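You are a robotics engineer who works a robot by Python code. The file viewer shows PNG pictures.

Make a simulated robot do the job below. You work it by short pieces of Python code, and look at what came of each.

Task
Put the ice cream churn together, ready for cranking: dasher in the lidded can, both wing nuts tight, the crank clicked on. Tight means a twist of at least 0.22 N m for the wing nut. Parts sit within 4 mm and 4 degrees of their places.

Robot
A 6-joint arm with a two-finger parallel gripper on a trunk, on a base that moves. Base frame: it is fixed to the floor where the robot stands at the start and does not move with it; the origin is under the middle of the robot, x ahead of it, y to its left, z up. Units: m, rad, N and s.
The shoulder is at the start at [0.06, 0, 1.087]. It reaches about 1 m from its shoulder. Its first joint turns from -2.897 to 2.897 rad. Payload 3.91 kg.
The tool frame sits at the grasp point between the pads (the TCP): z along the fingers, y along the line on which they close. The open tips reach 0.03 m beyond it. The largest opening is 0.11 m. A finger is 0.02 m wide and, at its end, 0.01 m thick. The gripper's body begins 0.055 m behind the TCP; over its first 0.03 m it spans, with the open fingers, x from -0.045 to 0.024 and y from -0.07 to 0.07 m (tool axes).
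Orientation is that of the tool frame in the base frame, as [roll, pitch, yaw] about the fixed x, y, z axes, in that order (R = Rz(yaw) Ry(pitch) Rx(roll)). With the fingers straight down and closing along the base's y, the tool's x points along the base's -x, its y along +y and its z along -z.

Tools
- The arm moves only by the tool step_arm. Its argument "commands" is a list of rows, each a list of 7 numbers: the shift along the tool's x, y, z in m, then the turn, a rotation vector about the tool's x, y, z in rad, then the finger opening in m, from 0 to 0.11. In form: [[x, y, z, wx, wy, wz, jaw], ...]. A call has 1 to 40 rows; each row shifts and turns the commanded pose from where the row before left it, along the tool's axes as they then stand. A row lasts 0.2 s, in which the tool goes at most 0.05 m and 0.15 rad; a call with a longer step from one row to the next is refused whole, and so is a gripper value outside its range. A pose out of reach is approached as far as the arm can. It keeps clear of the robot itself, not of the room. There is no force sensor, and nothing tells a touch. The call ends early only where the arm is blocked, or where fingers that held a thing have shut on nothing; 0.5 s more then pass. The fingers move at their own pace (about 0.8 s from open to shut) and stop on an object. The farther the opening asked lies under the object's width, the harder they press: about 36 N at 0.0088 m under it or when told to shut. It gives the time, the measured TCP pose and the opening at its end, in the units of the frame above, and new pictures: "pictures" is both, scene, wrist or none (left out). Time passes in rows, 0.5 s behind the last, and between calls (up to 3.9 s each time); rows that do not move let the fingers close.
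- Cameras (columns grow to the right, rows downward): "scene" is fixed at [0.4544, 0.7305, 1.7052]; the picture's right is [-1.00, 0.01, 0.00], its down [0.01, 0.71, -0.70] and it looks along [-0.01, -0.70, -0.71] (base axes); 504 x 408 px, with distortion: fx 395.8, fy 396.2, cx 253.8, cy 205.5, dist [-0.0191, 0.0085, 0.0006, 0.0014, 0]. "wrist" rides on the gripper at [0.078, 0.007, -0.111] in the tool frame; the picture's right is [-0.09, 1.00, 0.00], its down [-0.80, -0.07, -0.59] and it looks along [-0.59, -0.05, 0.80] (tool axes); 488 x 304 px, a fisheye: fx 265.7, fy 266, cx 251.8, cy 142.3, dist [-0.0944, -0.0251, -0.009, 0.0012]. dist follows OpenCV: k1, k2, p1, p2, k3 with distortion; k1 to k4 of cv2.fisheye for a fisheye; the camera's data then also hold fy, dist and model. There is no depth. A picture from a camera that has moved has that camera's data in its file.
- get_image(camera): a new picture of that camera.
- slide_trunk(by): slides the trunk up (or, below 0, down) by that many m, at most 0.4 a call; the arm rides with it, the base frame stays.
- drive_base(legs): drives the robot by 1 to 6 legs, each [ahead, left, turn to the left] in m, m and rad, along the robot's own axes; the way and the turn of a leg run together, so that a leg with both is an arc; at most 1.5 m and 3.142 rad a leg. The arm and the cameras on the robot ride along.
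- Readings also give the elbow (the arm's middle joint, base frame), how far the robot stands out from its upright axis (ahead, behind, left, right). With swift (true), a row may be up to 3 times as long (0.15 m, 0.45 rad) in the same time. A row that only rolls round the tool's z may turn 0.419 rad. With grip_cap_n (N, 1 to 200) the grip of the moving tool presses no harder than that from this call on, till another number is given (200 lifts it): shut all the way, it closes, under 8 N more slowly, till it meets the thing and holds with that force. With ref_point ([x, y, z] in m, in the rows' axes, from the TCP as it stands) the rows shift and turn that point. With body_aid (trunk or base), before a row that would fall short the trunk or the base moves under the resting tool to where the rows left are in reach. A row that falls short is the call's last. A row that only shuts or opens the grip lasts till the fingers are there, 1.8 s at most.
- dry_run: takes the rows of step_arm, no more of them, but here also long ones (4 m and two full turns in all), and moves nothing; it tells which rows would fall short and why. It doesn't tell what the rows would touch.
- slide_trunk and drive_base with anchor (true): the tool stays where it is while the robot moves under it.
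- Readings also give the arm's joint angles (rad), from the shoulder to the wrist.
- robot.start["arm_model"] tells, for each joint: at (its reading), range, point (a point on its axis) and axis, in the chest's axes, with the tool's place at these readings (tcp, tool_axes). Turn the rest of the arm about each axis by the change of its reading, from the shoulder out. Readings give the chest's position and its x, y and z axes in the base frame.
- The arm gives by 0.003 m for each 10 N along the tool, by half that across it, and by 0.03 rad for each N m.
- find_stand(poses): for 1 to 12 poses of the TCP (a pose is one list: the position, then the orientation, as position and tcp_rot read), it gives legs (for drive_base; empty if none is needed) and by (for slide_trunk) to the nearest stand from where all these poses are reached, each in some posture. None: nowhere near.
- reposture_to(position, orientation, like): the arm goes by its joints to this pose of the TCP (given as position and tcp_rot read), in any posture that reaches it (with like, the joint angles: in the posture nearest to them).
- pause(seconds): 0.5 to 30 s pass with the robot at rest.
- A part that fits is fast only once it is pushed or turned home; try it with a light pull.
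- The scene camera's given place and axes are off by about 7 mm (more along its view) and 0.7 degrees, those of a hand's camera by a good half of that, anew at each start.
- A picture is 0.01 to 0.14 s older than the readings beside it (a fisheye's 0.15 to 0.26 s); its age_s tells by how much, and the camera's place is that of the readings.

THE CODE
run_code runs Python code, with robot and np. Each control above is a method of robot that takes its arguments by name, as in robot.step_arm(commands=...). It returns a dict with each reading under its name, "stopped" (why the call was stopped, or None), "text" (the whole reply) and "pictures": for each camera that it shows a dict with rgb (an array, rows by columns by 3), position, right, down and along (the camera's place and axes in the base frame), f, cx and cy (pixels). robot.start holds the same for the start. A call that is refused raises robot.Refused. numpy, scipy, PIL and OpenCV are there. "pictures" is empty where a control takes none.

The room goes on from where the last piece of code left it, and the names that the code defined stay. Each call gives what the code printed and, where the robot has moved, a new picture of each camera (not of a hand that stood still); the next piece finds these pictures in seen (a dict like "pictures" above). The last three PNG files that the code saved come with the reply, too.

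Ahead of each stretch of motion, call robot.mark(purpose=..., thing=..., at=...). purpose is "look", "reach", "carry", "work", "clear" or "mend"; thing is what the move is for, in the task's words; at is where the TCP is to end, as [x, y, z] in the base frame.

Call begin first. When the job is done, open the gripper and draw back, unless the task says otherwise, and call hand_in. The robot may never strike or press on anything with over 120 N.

Request:
begin()

```text
The code runs in /workdir/runs/start0.
time_s: 0.0
position: [0.2064, -0.4239, 1.1938]
tcp_rot: [3.141, 0.0, -3.141]
gripper_width: 0.1098
joint angles: [1.091, 0.34, 0.0, 1.396, 0.0, 1.405, -1.091]
elbow: [0.1049, -0.085, 1.5108]
trunk travel left (down, up): [-0.502, 0.038]
robot x, y, heading: [-0.0026, 0.0004, -0.006]
stands out: [0.314, 0.28, 0.28, 0.495]
chest position: [0.0001, -0.0012, 1.0883]
chest axes: [[1.0, 0.0, 0.0], [0.0, 1.0, 0.0012], [0.0, -0.0012, 1.0]]
at 0 s; pictures: scene, wrist
```

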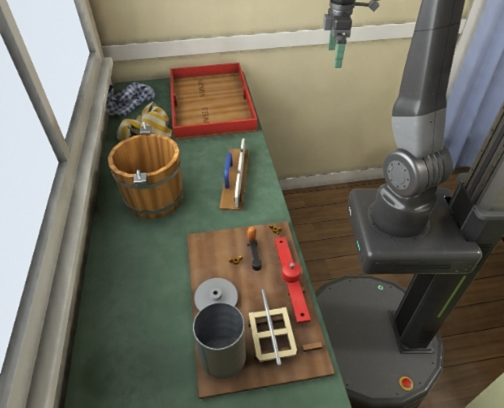

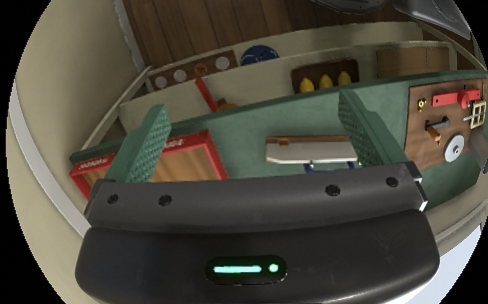

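```python
import cv2, json
from PIL import Image
st=robot.start
for k,v in st.items():
    if k!='pictures': print(k, v)
for c,p in st['pictures'].items():
    print(c,{k:v for k,v in p.items() if k!='rgb'})
def save(rgb,name,box=None,s=3):
    im=Image.fromarray(np.asarray(rgb).astype(np.uint8))
    if box: im=im.crop(box)
    im=im.resize((int(im.width*s),int(im.height*s)),Image.BICUBIC); im.save(name)
sc=st['pictures']['scene']
save(sc['rgb'],'a.png',(175,210,345,408),6)
save(sc['rgb'],'b.png',(90,100,270,240),6)
save(st['pictures']['wrist']['rgb'],'c.png',None,3)
```

```text
stopped None
text time_s: 0.0
position: [0.2064, -0.4239, 1.1938]
tcp_rot: [3.141, 0.0, -3.141]
gripper_width: 0.1098
joint angles: [1.091, 0.34, 0.0, 1.396, 0.0, 1.405, -1.091]
elbow: [0.1049, -0.085, 1.5108]
trunk travel left (down, up): [-0.502, 0.038]
robot x, y, heading: [-0.0026, 0.0004, -0.006]
stands out: [0.314, 0.28, 0.28, 0.495]
chest position: [0.0001, -0.0012, 1.0883]
chest axes: [[1.0, 0.0, 0.0], [0.0, 1.0, 0.0012], [0.0, -0.0012, 1.0]]
time_s 0.0
position [0.2064, -0.4239, 1.1938]
tcp_rot [3.141, 0.0, -3.141]
gripper_width 0.1098
joint angles [1.091, 0.34, 0.0, 1.396, 0.0, 1.405, -1.091]
elbow [0.1049, -0.085, 1.5108]
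trunk travel left (down, up) [-0.502, 0.038]
robot x, y, heading [-0.0026, 0.0004, -0.006]
stands out [0.314, 0.28, 0.28, 0.495]
chest position [0.0001, -0.0012, 1.0883]
chest axes [[1.0, 0.0, 0.0], [0.0, 1.0, 0.0012], [0.0, -0.0012, 1.0]]
arm_model {'at': [1.09101, 0.34016, 0.0, 1.39609, 0.0, 1.40534, -1.09101], 'range': [[-2.86234, 2.86234], [-1.46608, 2.05949], [0.0, 0.0], [0.03491, 2.6529], [-2.86234, 2.86234], [-2.00713, 2.00713], [-3.00197, 3.00197]], 'point': [[0.06, 0.0011, -0.1799], [0.06, 0.0013, 0.0001], [0.0799, -0.0368, 0.1218], [0.1044, -0.0837, 0.4223], [0.1531, -0.1772, 0.3541], [0.2068, -0.4215, 0.3141], [0.2068, -0.4216, 0.2441]], 'axis': [[0.0, -0.0012, -1.0], [0.8871, 0.4616, -0.0005], [0.0, 0.0, 0.0], [0.8871, 0.4616, -0.0005], [0.4553, -0.8752, -0.1637], [0.8871, 0.4616, -0.0006], [0.0, -0.0012, -1.0]], 'slides': [False, False, False, False, False, False, False], 'tcp': [0.2068, -0.4218, 0.1091], 'tool_axes': [[-1.0, 0.0, 0.0], [0.0, 1.0, -0.0012], [0.0, -0.0012, -1.0]]}
scene {'position': array([0.4544, 0.7305, 1.7052]), 'right': array([-1.    ,  0.0087,  0.    ]), 'down': array([ 0.0062,  0.7127, -0.7015]), 'along': array([-0.0061, -0.7014, -0.7127]), 'f': 395.8, 'cx': 253.8, 'cy': 205.5, 'fy': 396.2, 'dist': array([-0.0191,  0.0085,  0.0006,  0.0014,  0.    ]), 'model': 'radial', 'age_s': 0.024}
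wrist {'position': array([ 0.129 , -0.4184,  1.3052]), 'right': array([8.810e-02, 9.961e-01, 7.000e-04]), 'down': array([ 0.8017, -0.0713,  0.5935]), 'along': array([ 0.5912, -0.0517, -0.8049]), 'f': 265.7, 'cx': 251.8, 'cy': 142.3, 'fy': 266.0, 'dist': array([-0.0944, -0.0251, -0.009 ,  0.0012]), 'model': 'fisheye', 'age_s': 0.214}
at 0 s; pictures: a.png, b.png, c.png
```

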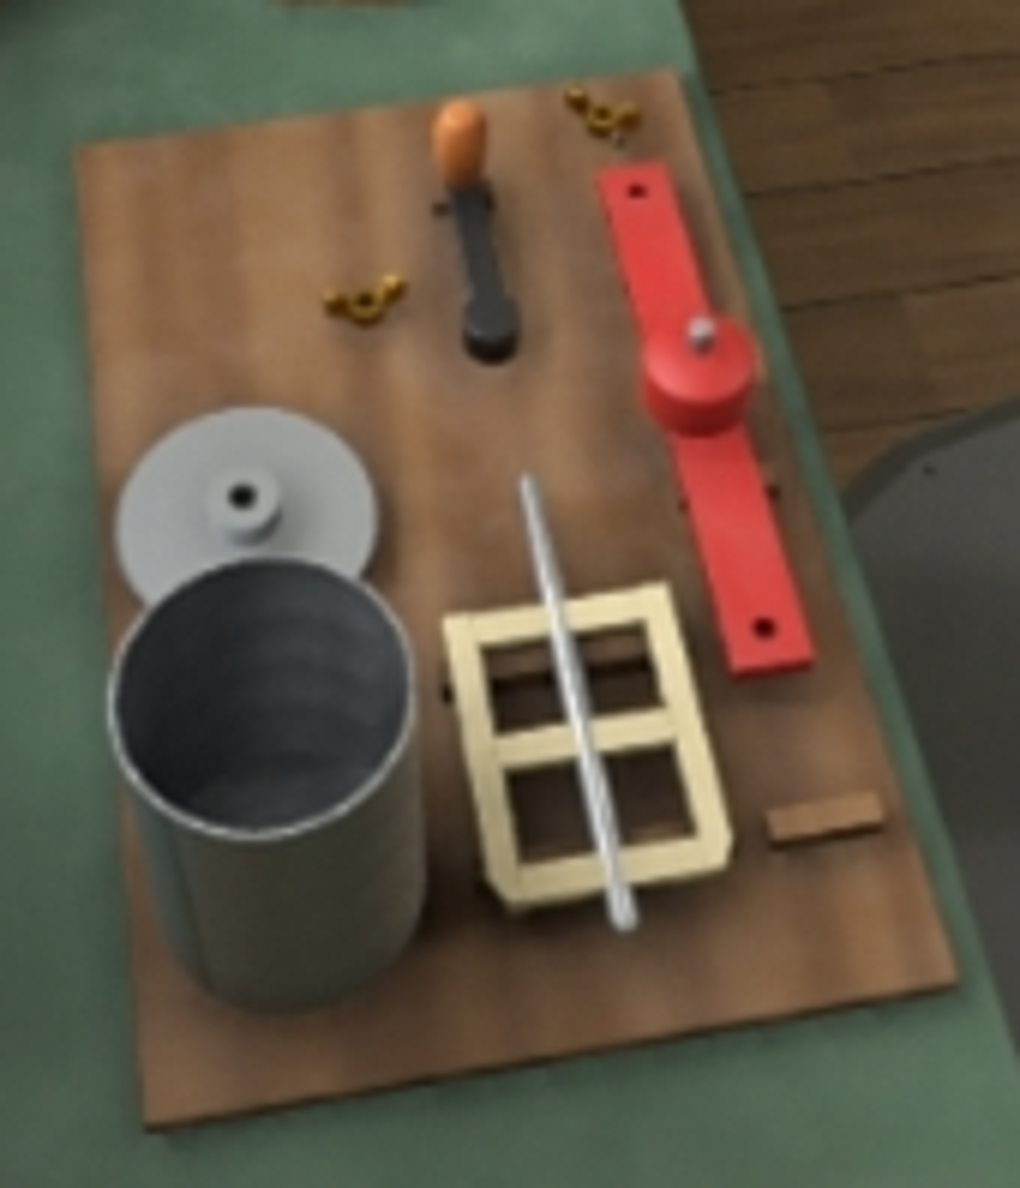

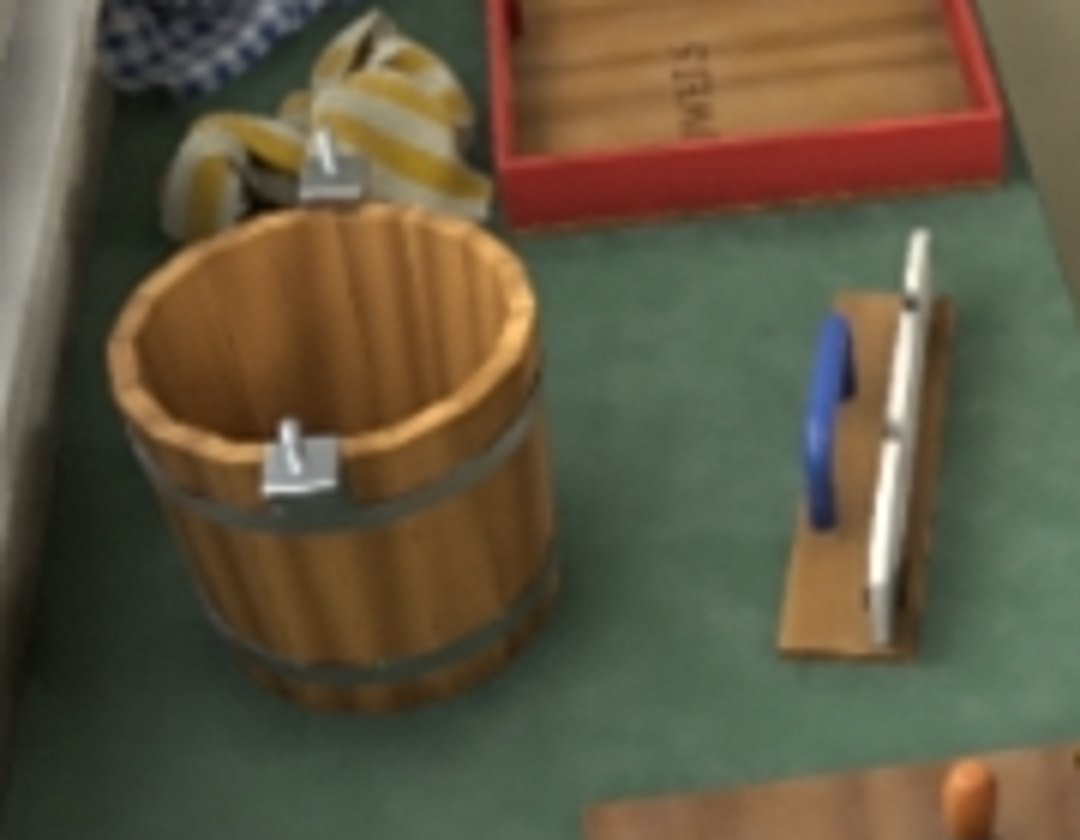

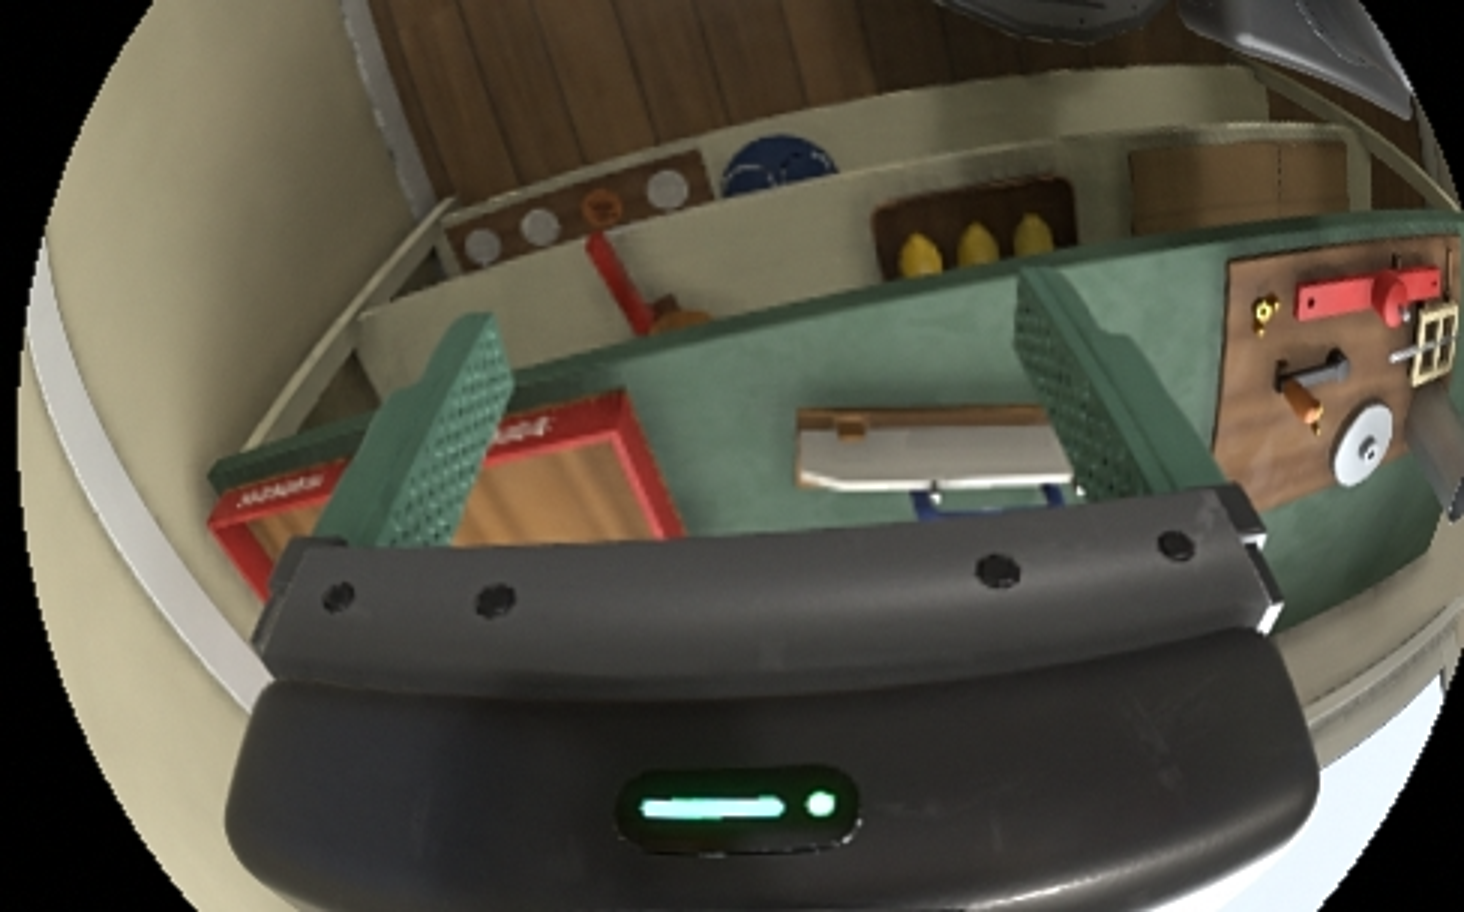

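```python
from scipy.spatial.transform import Rotation as Rot
from scipy.optimize import least_squares
def K(c): return np.array([[c['f'],0,c['cx']],[0,c['fy'],c['cy']],[0,0,1.]])
def camR(c):
    R=np.array([c['right'],c['down'],c['along']],float).T
    u,s,vt=np.linalg.svd(R); return u@vt
def ray(c,uv):
    p=np.array(uv,float).reshape(-1,1,2)
    if c['model']=='fisheye': n=cv2.fisheye.undistortPoints(p,K(c),np.array(c['dist'],float))
    else: n=cv2.undistortPoints(p,K(c),np.array(c['dist'],float))
    n=n.reshape(-1,2); d=np.c_[n,np.ones(len(n))]@camR(c).T
    d/=np.linalg.norm(d,axis=1)[:,None]
    return d[0] if np.ndim(uv)==1 else d
def proj(c,P):
    P=np.array(P,float); one=P.ndim==1; P=P.reshape(-1,3)
    q=(P-c['position'])@camR(c)
    if c['model']=='fisheye':
        r=np.hypot(q[:,0],q[:,1]); th=np.arctan2(r,q[:,2]); k=c['dist']
        td=th*(1+k[0]*th**2+k[1]*th**4+k[2]*th**6+k[3]*th**8)
        s=td/np.maximum(r,1e-12); uv=np.c_[c['f']*q[:,0]*s+c['cx'],c['fy']*q[:,1]*s+c['cy']]
    else:
        uv=cv2.projectPoints(q.reshape(-1,1,3),np.zeros(3),np.zeros(3),K(c),np.array(c['dist'],float))[0].reshape(-1,2)
    return uv[0] if one else uv
def onz(c,uv,z):
    d=ray(c,uv); o=np.array(c['position'])
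    if d.ndim==1: return o+d*(z-o[2])/d[2]
    return o+d*((z-o[2])/d[:,2])[:,None]
def tri(*obs):
    A=np.zeros((3,3));b=np.zeros(3)
    for c,uv in obs:
        d=ray(c,uv);M=np.eye(3)-np.outer(d,d);A+=M;b+=M@c['position']
    P=np.linalg.solve(A,b)
    return P,[np.round(proj(c,P)-uv,1) for c,uv in obs]
def avg(cam,n=6):
    ims=[]
    for i in range(n):
        p=robot.get_image(camera=cam)['pictures'][cam]; ims.append(p['rgb'].astype(float))
    p=dict(p); p['rgb']=np.clip(np.mean(ims,0)+.5,0,255).astype(np.uint8); return p
np.set_printoptions(precision=4,suppress=True)
S0=avg('scene'); W0=avg('wrist')
def zoom(c,name,box,s=8,pts=None,grid=10,lines=None,gain=1.0,gamma=1.0):
    x0,y0,x1,y1=box
    rgb=c['rgb']
    if gain!=1 or gamma!=1: rgb=np.clip(255*(rgb/255.)**gamma*gain,0,255).astype(np.uint8)
    im=np.array(Image.fromarray(rgb).crop(box).resize((int((x1-x0)*s),int((y1-y0)*s)),Image.BICUBIC))
    f=lambda u,v:(int(round((u-x0+.5)*s-.5)),int(round((v-y0+.5)*s-.5)))
    if grid:
        for u in range((x0//grid+1)*grid,x1,grid):
            X=f(u,0)[0]; cv2.line(im,(X,0),(X,8),(255,255,0),1); cv2.putText(im,str(u),(X-12,20),0,0.38,(255,255,0),1)
            for v in range((y0//grid+1)*grid,y1,grid): cv2.circle(im,f(u,v),1,(0,255,255),-1)
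        for v in range((y0//grid+1)*grid,y1,grid):
            Y=f(0,v)[1]; cv2.line(im,(0,Y),(8,Y),(255,255,0),1); cv2.putText(im,str(v),(10,Y+4),0,0.38,(255,255,0),1)
    if pts is not None:
        for p in proj(c,np.array(pts).reshape(-1,3)): cv2.drawMarker(im,f(*p),(255,0,255),cv2.MARKER_CROSS,9,1)
    if lines is not None:
        for L in lines:
            uv=proj(c,np.array(L)); cv2.polylines(im,[np.array([f(*p) for p in uv],np.int32)],False,(0,255,0),1,cv2.LINE_AA)
    Image.fromarray(im).save(name)
zoom(W0,'a.png',(398,65,488,185),10)
zoom(S0,'b.png',(185,215,335,330),8)
zoom(S0,'c.png',(185,285,335,405),8)
print(robot.get_image(camera='scene')['text'])
```

```text
taken
at 0 s; pictures: a.png, b.png, c.png
```

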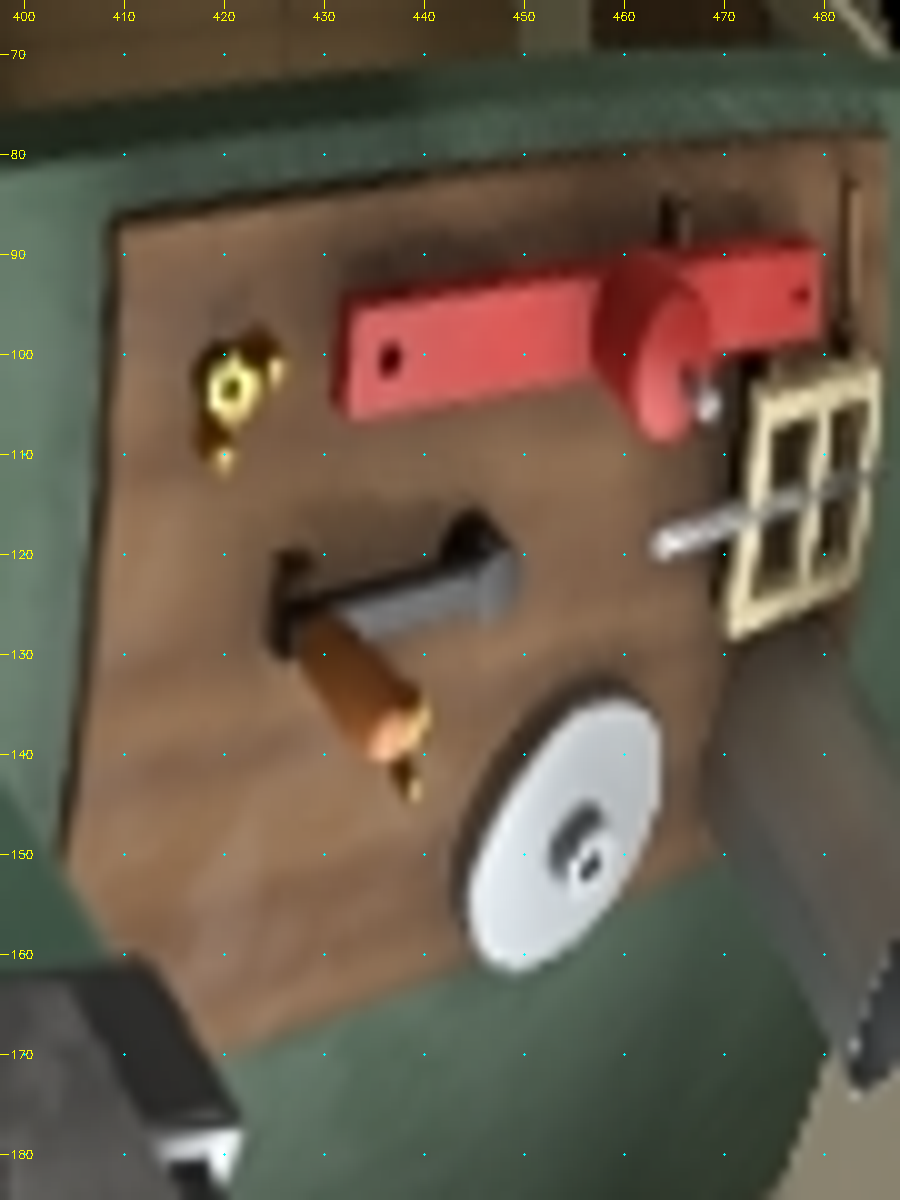

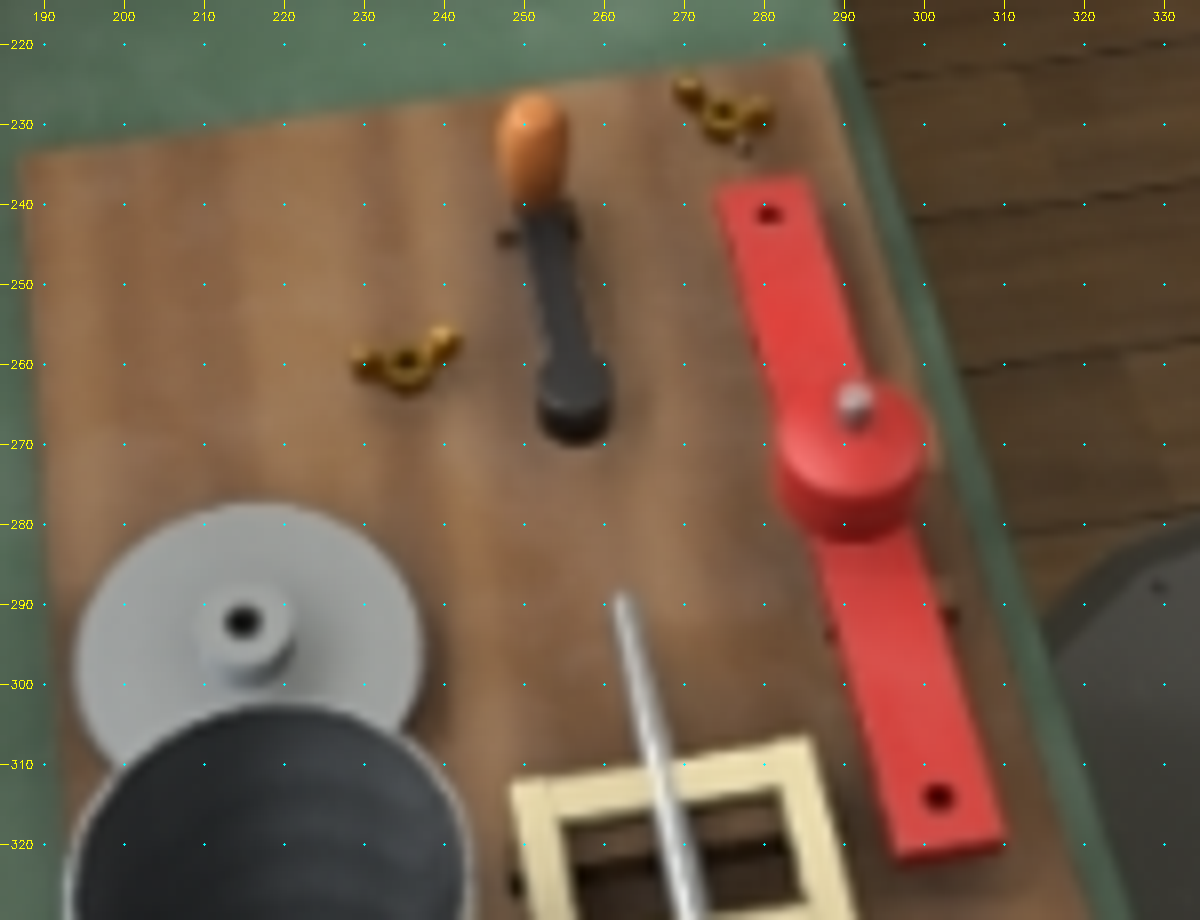

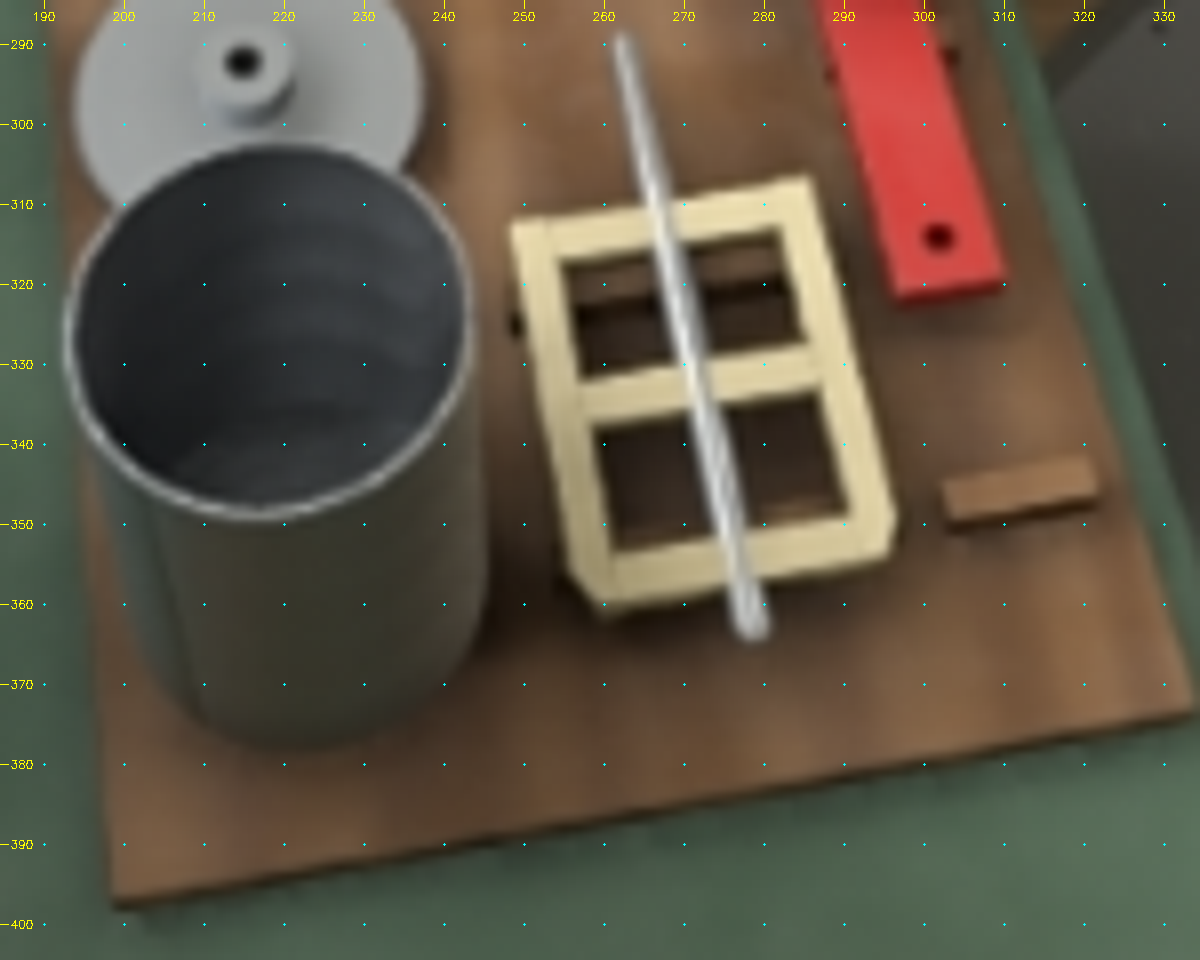

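```python
F={'boardc':((287.3,221.0),(409.5,87.0)),
'hole1':((280.6,241.3),(436.7,100.5)),
'hole2':((301.9,314.1),(477.7,94.0)),
'stub':((291.4,264.0),(468.5,105.2)),
'lidhole':((214.9,292.2),(456.5,151.2)),
'dashtop':((262.2,288.7),(463.0,119.3)),
'nut1':((275.0,228.5),(420.8,103.5)),
'crankhub':((256.4,262.0),(447.3,123.2)),
'crankknob':((251.1,228.5),(436.6,138.7)),
'dc1':((285.7,306.7),(473.5,102.5)),
'dc2':((248.5,312.2),(470.5,128.5)),
'brc1':((285.2,236.3),(433.2,95.3)),
'brc2':((274.0,237.7),(432.8,106.8)),
}
for k,(a,b) in F.items(): print(k,*tri((S0,a),(W0,b)))
zoom(S0,'a.png',(100,110,200,230),9)
zoom(S0,'b.png',(310,0,390,80),9,pts=[st['position']])
```

```text
boardc [ 0.3504 -0.0698  0.8269] [array([-1.2, -0.5]), array([ 0.4, -1.4])]
hole1 [0.3758 0.0239 0.8452] [array([-0.9, -0.4]), array([ 0.3, -1. ])]
hole2 [0.3388 0.253  0.851 ] [array([-1.4, -0.4]), array([ 0.2, -0.9])]
stub [0.3578 0.1371 0.8934] [array([-1.2, -0.4]), array([ 0.3, -1. ])]
lidhole [0.5485 0.1934 0.8555] [array([-0.9, -0.5]), array([ 0.2, -0.7])]
dashtop [0.4317 0.1801 0.8493] [array([-1.2, -0.5]), array([ 0.3, -1. ])]
nut1 [ 0.3889 -0.03    0.8384] [array([-0.9, -0.4]), array([ 0.3, -1.1])]
crankhub [0.4447 0.096  0.8475] [array([-1. , -0.5]), array([ 0.3, -1. ])]
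crankknob [0.4582 0.0169 0.8929] [array([-1. , -0.5]), array([ 0.4, -1.1])]
dc1 [0.374  0.2318 0.8483] [array([-0.6, -0.2]), array([ 0.1, -0.4])]
dc2 [0.4655 0.2479 0.8531] [array([-1.1, -0.5]), array([ 0.2, -0.8])]
brc1 [0.3617 0.0056 0.845 ] [array([-0.9, -0.4]), array([ 0.3, -1. ])]
brc2 [0.3936 0.0118 0.8466] [array([-0.9, -0.4]), array([ 0.3, -1. ])]
at 0 s; pictures: a.png, b.png
```

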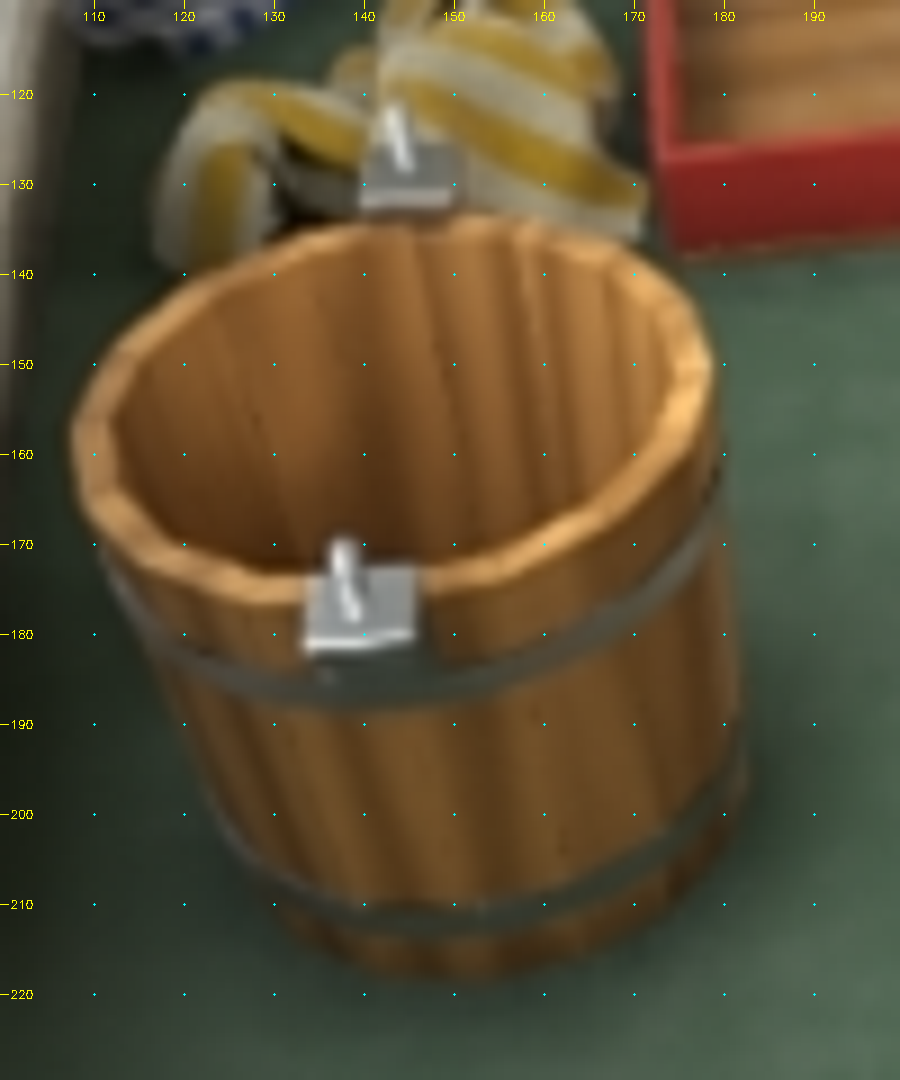

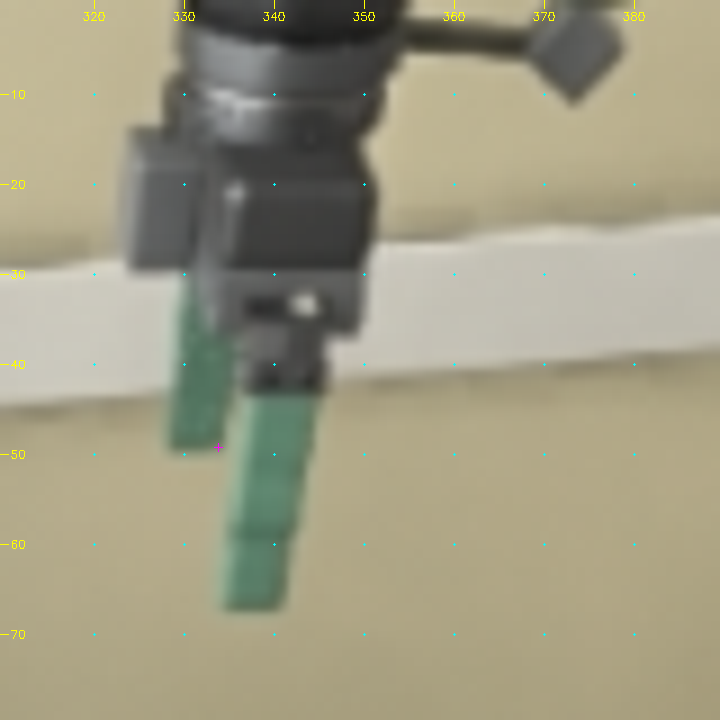

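```python
def circ(c,r,z=None,n=72):
    t=np.linspace(0,2*np.pi,n); zz=c[2] if z is None else z
    return np.c_[c[0]+r*np.cos(t),c[1]+r*np.sin(t),np.full(n,zz)]
def fitc(P):
    P=np.array(P)[:,:2];A=np.c_[2*P,np.ones(len(P))];s=np.linalg.lstsq(A,(P**2).sum(1),rcond=None)[0]
    r=np.sqrt(s[2]+s[0]**2+s[1]**2);return s[:2],r,np.std(np.linalg.norm(P-s[:2],axis=1))
canrim=[(193,326),(196,315),(204,306.5),(220,302.3),(233,306),(241,314.5),(243.2,324),(240,336),(230,345.5),(216,348.8),(203,344.5),(195.5,336)]
canbot=[(245.3,358),(242,368),(235,374.5),(222,378.2),(210,375),(203.5,368.5)]
print(fitc(onz(S0,canbot,0.826)))
for z in (0.94,0.95,0.96,0.97,0.98): print(z,fitc(onz(S0,canrim,z)))
tubrim=[(107.5,158),(112,148),(122,140.5),(135,135),(153,133.3),(167,136.5),(176,143),(178.5,151),(175,161),(166,169.5),(154,174.5),(128,176.7),(116,173),(109.5,167)]
tubbot=[(130,211),(138,216.5),(150,218.5),(165,216),(176,209),(182,200)]
print(fitc(onz(S0,tubbot,0.818)))
for z in (0.96,0.98,0.99,1.0,1.02): 
    a,b=onz(S0,(144.6,128.3),z),onz(S0,(138.8,178),z)
    print(z,fitc(onz(S0,tubrim,z)),a,b,np.linalg.norm(a-b))
```

```text
(array([0.521 , 0.3428]), np.float64(0.0513195276397114), np.float64(0.00038680570077525135))
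0.94 (array([0.5257, 0.3261]), np.float64(0.05277714112546337), np.float64(0.0004951744476581387))
0.95 (array([0.5248, 0.3314]), np.float64(0.052087424174006657), np.float64(0.0004887032708722212))
0.96 (array([0.5238, 0.3366]), np.float64(0.05139770722254614), np.float64(0.0004822320940863157))
0.97 (array([0.5229, 0.3419]), np.float64(0.0507079902710918), np.float64(0.00047576091730039757))
0.98 (array([0.522 , 0.3472]), np.float64(0.05001827331963224), np.float64(0.00046928974051447446))
(array([ 0.7635, -0.1773]), np.float64(0.0880018259544966), np.float64(0.0004289826786368712))
0.96 (array([ 0.782 , -0.2256]), np.float64(0.10723649798799742), np.float64(0.0007278233864173981)) [ 0.8035 -0.3612  0.96  ] [ 0.7742 -0.1154  0.96  ] 0.24751684426075626
0.98 (array([ 0.7732, -0.1999]), np.float64(0.10435843846067268), np.float64(0.0007082897474904683)) [ 0.7941 -0.3319  0.98  ] [ 0.7656 -0.0927  0.98  ] 0.24087388010990413
0.99 (array([ 0.7688, -0.1871]), np.float64(0.10291940869701492), np.float64(0.0006985229280269871)) [ 0.7894 -0.3173  0.99  ] [ 0.7613 -0.0814  0.99  ] 0.23755239803447767
1.0 (array([ 0.7644, -0.1743]), np.float64(0.10148037893334884), np.float64(0.000688756108563524)) [ 0.7847 -0.3026  1.    ] [ 0.757 -0.07   1.   ] 0.23423091595905154
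1.02 (array([ 0.7556, -0.1486]), np.float64(0.09860231940602884), np.float64(0.0006692224696365943)) [ 0.7753 -0.2733  1.02  ] [ 0.7484 -0.0473  1.02  ] 0.22758795180819943
at 0 s; pictures: none, as the robot has not moved
```

```python
print(onz(S0,[(262,130),(289.5,216),(326,329),(351,407)],0.818))
print(onz(S0,[(281,190),(380,178)],0.0))
AM=st['arm_model']; q0=np.array(AM['at']); AX=np.array(AM['axis']); PT=np.array(AM['point']); RG=np.array(AM['range'])
def fk(q):
    R=np.array(AM['tool_axes']).T.copy(); p=np.array(AM['tcp'])
    for i in range(6,-1,-1):
        if i==2: continue
        r=Rot.from_rotvec(AX[i]/np.linalg.norm(AX[i])*(q[i]-q0[i])).as_matrix()
        p=PT[i]+r@(p-PT[i]); R=r@R
    return p,R
IDX=[0,1,3,4,5,6]
def ik(p,R,qs,chest):
    def f(x):
        q=np.zeros(7);q[IDX]=x;pp,RR=fk(q)
        return np.r_[(pp+chest-p),0.3*Rot.from_matrix(RR@R.T).as_rotvec()]
    x0=np.clip(np.array(qs)[IDX],RG[IDX,0]+1e-4,RG[IDX,1]-1e-4)
    s=least_squares(f,x0,bounds=(RG[IDX,0],RG[IDX,1]))
    q=np.zeros(7);q[IDX]=s.x;return q,np.linalg.norm(s.fun)
R0=np.diag([-1.,1,-1])
def Rz(a): return Rot.from_rotvec([0,0,a]).as_matrix()
def Rdown(yaw): return Rz(yaw)@R0
def rpy(R): return Rot.from_matrix(R).as_euler('xyz')
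for ch in ([0,0,1.087],[0.024,-0.15,1.087],[0.032,-0.2,1.087]):
    print(ch)
    for n,p in dict(can=[.522,.342,.96],canup=[.522,.342,1.18],tubup=[.765,-.177,1.19],far=[.785,-.303,1.1],near=[.757,-.07,1.05],nut=[.389,-.03,.86],br=[.358,.137,.88]).items():
        q,e=ik(np.array(p),Rdown(0.16),[0,.5,0,1.2,0,1.4,0],np.array(ch)); print(' ',n,q.round(2),round(e,4))
print(robot.find_stand(poses=[[.522,.342,.96,*rpy(Rdown(.16))],[.765,-.177,1.2,*rpy(Rdown(.16))],[.785,-.303,1.12,*rpy(Rdown(.16))]])['text'])
```

```text
[[ 0.4115 -0.5525  0.818 ]
 [ 0.3378 -0.0966  0.818 ]
 [ 0.2766  0.2758  0.818 ]
 [ 0.2481  0.4525  0.818 ]]
[[ 0.2676 -1.0828  0.    ]
 [-0.3818 -1.1912 -0.    ]]
[0, 0, 1.087]
  can [-0.75  0.87  0.    1.28  0.    0.99  0.59] 0.0
  canup [-0.75  0.64  0.    1.01  0.    1.49  0.59] 0.0
  tubup [ 0.16  1.14  0.    0.06  0.    1.94 -0.32] 0.0
  far [ 0.31  1.28  0.    0.03 -0.    1.79 -0.47] 0.0209
  near [ 0.01  1.04  0.    0.65  0.    1.45 -0.17] 0.0
  nut [-0.1   0.79  0.    2.06  0.    0.28 -0.06] 0.0
  br [-0.63  0.73  0.    2.08  0.    0.34  0.47] 0.0
[0.024, -0.15, 1.087]
  can [-0.94  1.03  0.    0.94  0.    1.17  0.78] 0.0
  canup [-0.94  0.85  0.    0.64  0.    1.65  0.78] 0.0
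  tubup [-0.05  0.93  0.    0.47  0.    1.74 -0.11] 0.0
  far [ 0.13  1.07  0.    0.45  0.    1.62 -0.29] 0.0
  near [-0.21  0.98  0.    0.77  0.    1.39  0.05] 0.0
  nut [-0.57  0.79  0.    2.07  0.    0.28  0.41] 0.0
  br [-0.97  0.78  0.    1.88  0.    0.48  0.81] 0.0
[0.032, -0.2, 1.087]
  can [-0.99  1.1   0.    0.79  0.    1.25  0.83] 0.0
  canup [-0.99  0.96  0.    0.44  0.    1.74  0.83] 0.0
  tubup [-0.13  0.9   0.    0.52  0.    1.72 -0.03] 0.0
  far [ 0.06  1.01  0.    0.57  0.    1.56 -0.22] 0.0
  near [-0.29  0.98  0.    0.77  0.    1.39  0.13] 0.0
  nut [-0.71  0.8   0.    2.03  0.    0.31  0.55] 0.0
  br [-1.05  0.81  0.    1.78  0.    0.55  0.89] 0.0
legs: [[0.075, -0.15, 0.0]]
by: 0.0
at 0 s; pictures: scene, wrist
```

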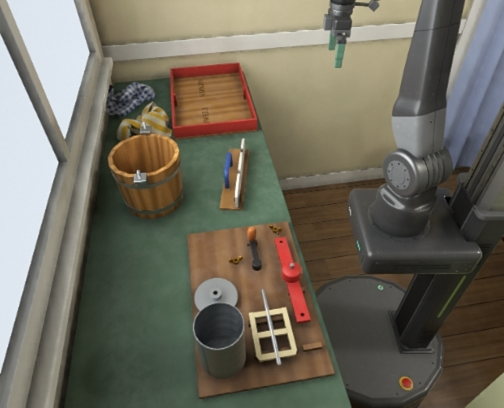

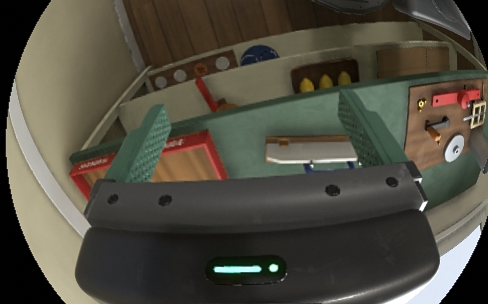

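```python
LOG=[]; cur={}
def upd(r,sync=False):
    cur['p']=np.array(r['position']); cur['R']=Rot.from_euler('xyz',r['tcp_rot']).as_matrix(); cur['w']=r['gripper_width']; cur['q']=np.array(r['joint angles']); cur['chest']=np.array(r['chest position']); cur['r']=r
    if sync: cur['cp']=cur['p'].copy(); cur['cR']=cur['R'].copy()
upd(st,True); cur['jaw']=0.11
LOG.append(dict(name='start',p=cur['p'].copy(),R=cur['R'].copy(),w=cur['w'],S=S0,W=W0))
def snap(name,n=5):
    d=dict(name=name,p=cur['p'].copy(),R=cur['R'].copy(),w=cur['w'],q=cur['q'].copy(),S=avg('scene',n),W=avg('wrist',n)); LOG.append(d); return d
def rows_from(poses,p=None,R=None):
    p=cur['cp'] if p is None else p; R=cur['cR'] if R is None else R; rows=[]
    for pp,RR,j in poses:
        rows.append([*map(float,R.T@(pp-p)),*map(float,Rot.from_matrix(R.T@RR).as_rotvec()),float(j)]); p,R=pp,RR
    return rows
def plan(wps,v=0.045,w=0.14,blend=0.03,ease=True):
    # wps: (p,R,jaw); dense polyline, corners rounded, resampled
    P=[cur['cp']];Q=[cur['cR']];J=[cur['jaw']]
    for p,R,j in wps:
        P.append(np.array(p,float));Q.append(Q[-1] if R is None else R);J.append(J[-1] if j is None else j)
    L=[max(np.linalg.norm(P[i+1]-P[i])/v,Rot.from_matrix(Q[i].T@Q[i+1]).magnitude()/w,1e-6) for i in range(len(P)-1)]
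    T=np.r_[0,np.cumsum(L)]
    def lin(t):
        i=min(max(np.searchsorted(T,t,side='left')-1,0),len(L)-1);a=(t-T[i])/L[i]
        return P[i]+a*(P[i+1]-P[i]),Q[i]@Rot.from_rotvec(a*Rot.from_matrix(Q[i].T@Q[i+1]).as_rotvec()).as_matrix(),J[i+1]
    def at(t):
        p,R,j=lin(t)
        for i in range(1,len(P)-1):
            b=min(blend/v,L[i-1]/2,L[i]/2)
            if b>1e-4 and abs(t-T[i])<b:
                a=(t-T[i]+b)/(2*b);p=(1-a)**2*lin(T[i]-b)[0]+2*a*(1-a)*P[i]+a*a*lin(T[i]+b)[0]
        return p,R,j
    if ease and T[-1]>1.5:
        n=int(np.ceil(T[-1]+1.0));s=np.ones(n);s[0]=.5;s[-1]=.5
    else: s=np.ones(int(np.ceil(T[-1])))
    return [at(t) for t in np.cumsum(s)/s.sum()*T[-1]]
def run(poses,**kw):
    for k in range(0,len(poses),40):
        ch=poses[k:k+40]; r=robot.step_arm(commands=rows_from(ch),**kw); upd(r)
        cur['cp'],cur['cR'],cur['jaw']=ch[-1][0].copy(),ch[-1][1].copy(),ch[-1][2]
        if r['stopped']: print('STOPPED',r['text']); upd(r,True); return r
    print('t',r['time_s'],'p',cur['p'],'err mm',(1000*(cur['p']-cur['cp'])).round(1),'rot err',Rot.from_matrix(cur['R']@cur['cR'].T).as_rotvec().round(4),'w',cur['w'],'q',cur['q'],'chest',cur['chest'])
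    return r
def go(wps,v=0.045,w=0.14,blend=0.03,ease=True,**kw): return run(plan(wps,v,w,blend,ease),**kw)
def dry(wps,**k):
    ps=plan(wps,**k); 
    if len(ps)>40: ps=ps[1::2]+[ps[-1]]
    print(len(ps),robot.dry_run(commands=rows_from(ps))['text'])
robot.mark(purpose='reach',thing='can',at=[0.234,-0.584,1.194])
r=robot.drive_base(legs=[[0.03,-0.16,0.0]]); print(r['text']); upd(r,True)
d=snap('driven')
dry([([0.76,-0.19,1.15],Rdown(0.12),None)])
```

```text
time_s: 1.8
position: [0.2362, -0.5861, 1.1957]
tcp_rot: [3.139, 0.0, 3.14]
gripper_width: 0.1098
joint angles: [1.091, 0.342, 0.0, 1.395, 0.0, 1.407, -1.091]
elbow: [0.1301, -0.2461, 1.5103]
trunk travel left (down, up): [-0.502, 0.038]
robot x, y, heading: [0.0323, -0.158, -0.002]
stands out: [0.314, 0.28, 0.28, 0.495]
chest position: [0.0293, -0.1621, 1.0874]
chest axes: [[1.0, -0.0014, -0.0001], [0.0014, 1.0, 0.0015], [0.0001, -0.0015, 1.0]]
16 every row is in reach
at 2 s; pictures: scene, wrist
```

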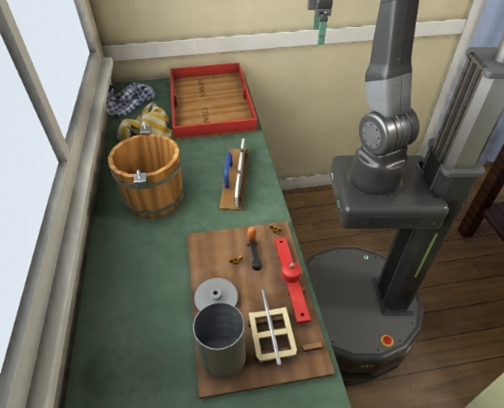

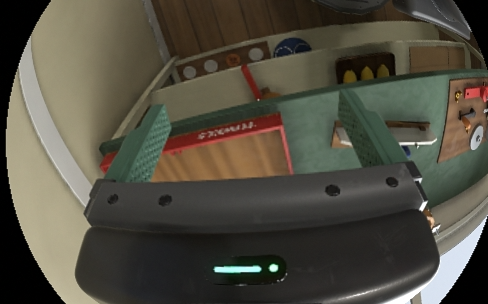

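```python
robot.mark(purpose='look',thing='tub',at=[0.71,-0.185,1.11])
go([([0.71,-0.185,1.11],Rdown(0.12),None)])
d=snap('tub1')
zoom(d['W'],'a.png',(90,0,400,200),4,grid=20)
```

```text
t 5.9 p [ 0.7101 -0.185   1.1056] err mm [ 0.1  0.  -4.4] rot err [-0.0002 -0.003   0.0006] w 0.1098 q [-0.07   0.789  0.     0.96  -0.002  1.389 -0.051] chest [ 0.0305 -0.1609  1.0873]
at 6 s; pictures: scene, wrist, a.png
```

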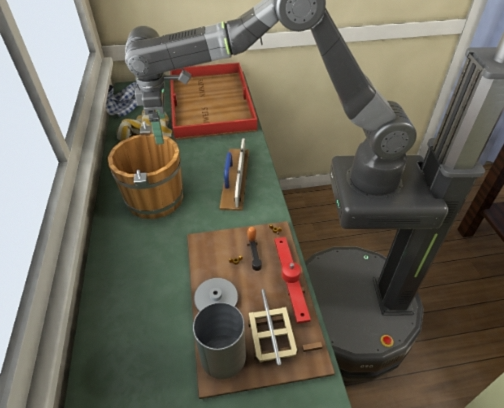

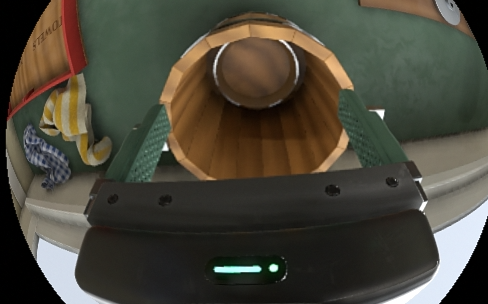

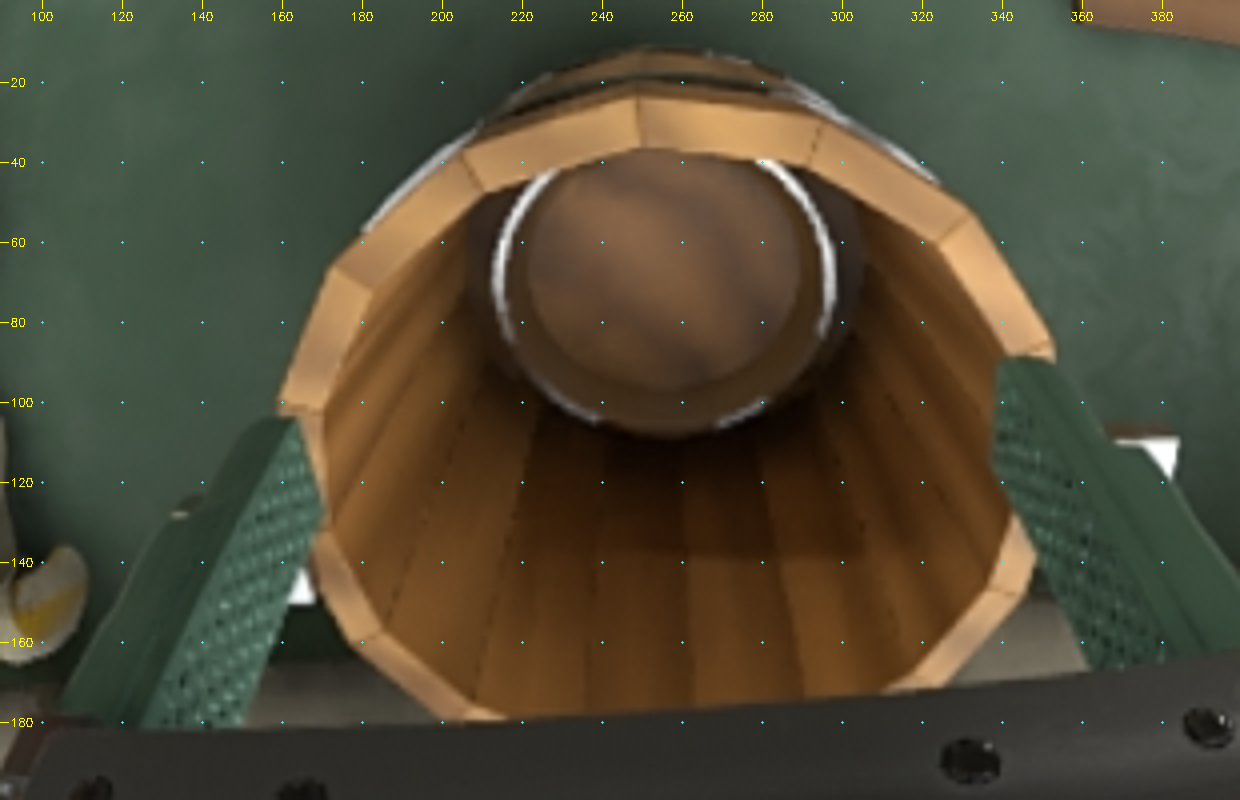

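```python
robot.mark(purpose='reach',thing='can',at=[0.52,0.34,1.05])
go([([0.51,0.338,1.06],Rdown(0.16),None)])
d=snap('can1')
def T2B(d,P): return np.array(P)@d['R'].T+d['p']
tips=[[sx*.01,sy*y,.03] for sx in(-1,1) for sy in (-1,1) for y in (.055,.065)]
zoom(d['W'],'a.png',(100,0,400,200),4,grid=20,pts=T2B(d,tips),lines=[circ([.522,.342,.97],.051)])
```

```text
t 9.6 p [0.5101 0.3397 1.0571] err mm [ 0.1  1.7 -2.9] rot err [-0.0054 -0.0019  0.0016] w 0.1098 q [-0.972  0.908  0.     0.885 -0.005  1.351  0.812] chest [ 0.0296 -0.1584  1.0853]
at 10 s; pictures: scene, wrist, a.png
```

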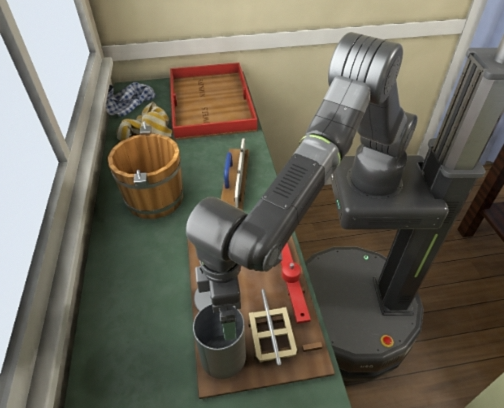

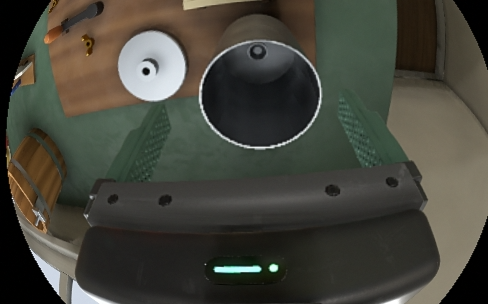

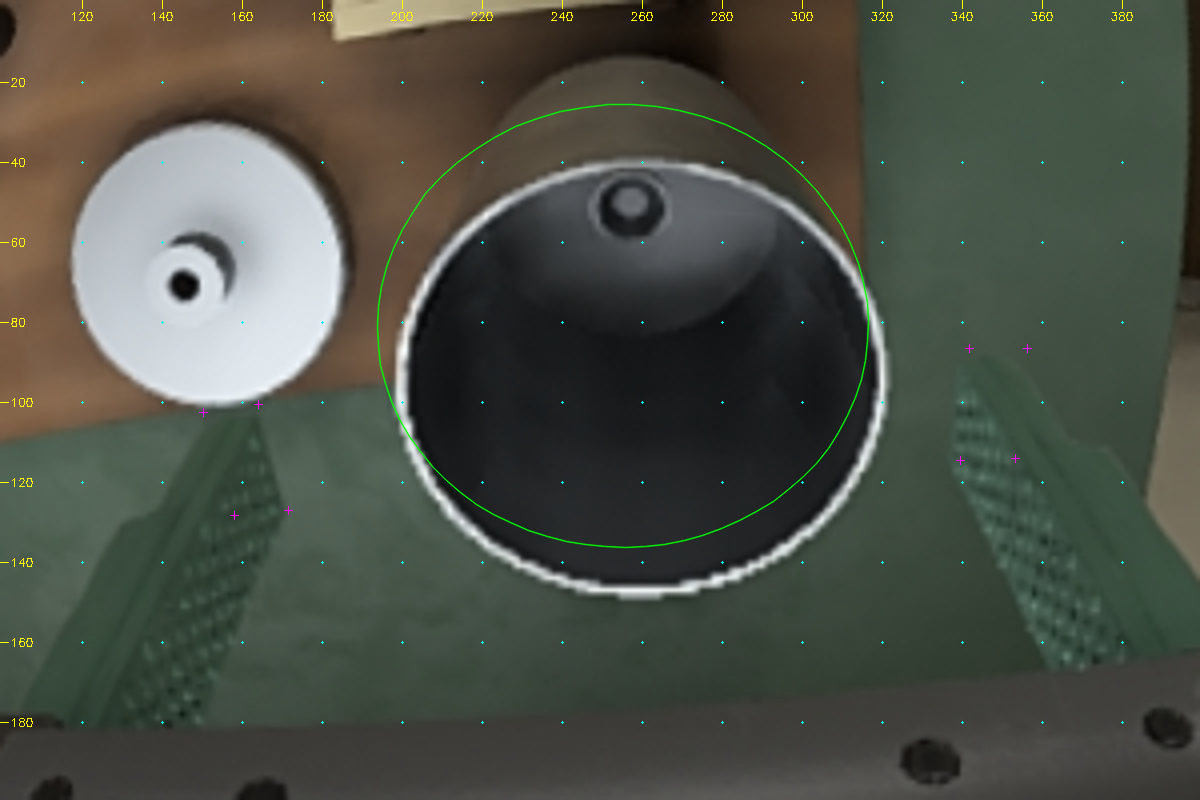

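```python
for d in LOG:
    W=d['W']; print(d['name'],d['R'].T@(W['position']-d['p']),Rot.from_matrix(d['R'].T@camR(W)).as_rotvec())
L={d['name']:d for d in LOG}
zoom(L['can1']['W'],'a.png',(0,0,200,130),6,grid=10)
zoom(L['can1']['W'],'b.png',(0,115,100,240),8,grid=10,gamma=.7)
zoom(L['driven']['W'],'c.png',(330,60,488,180),8,grid=10)
```

```text
start [ 0.0774  0.0056 -0.1114] [-0.4808 -0.5254  1.5979]
driven [ 0.0789  0.0062 -0.1101] [-0.4822 -0.5289  1.5955]
tub1 [ 0.0778  0.0075 -0.1116] [-0.4788 -0.5253  1.5959]
can1 [ 0.0771  0.0062 -0.111 ] [-0.4817 -0.5289  1.5969]
at 10 s; pictures: a.png, b.png, c.png
```

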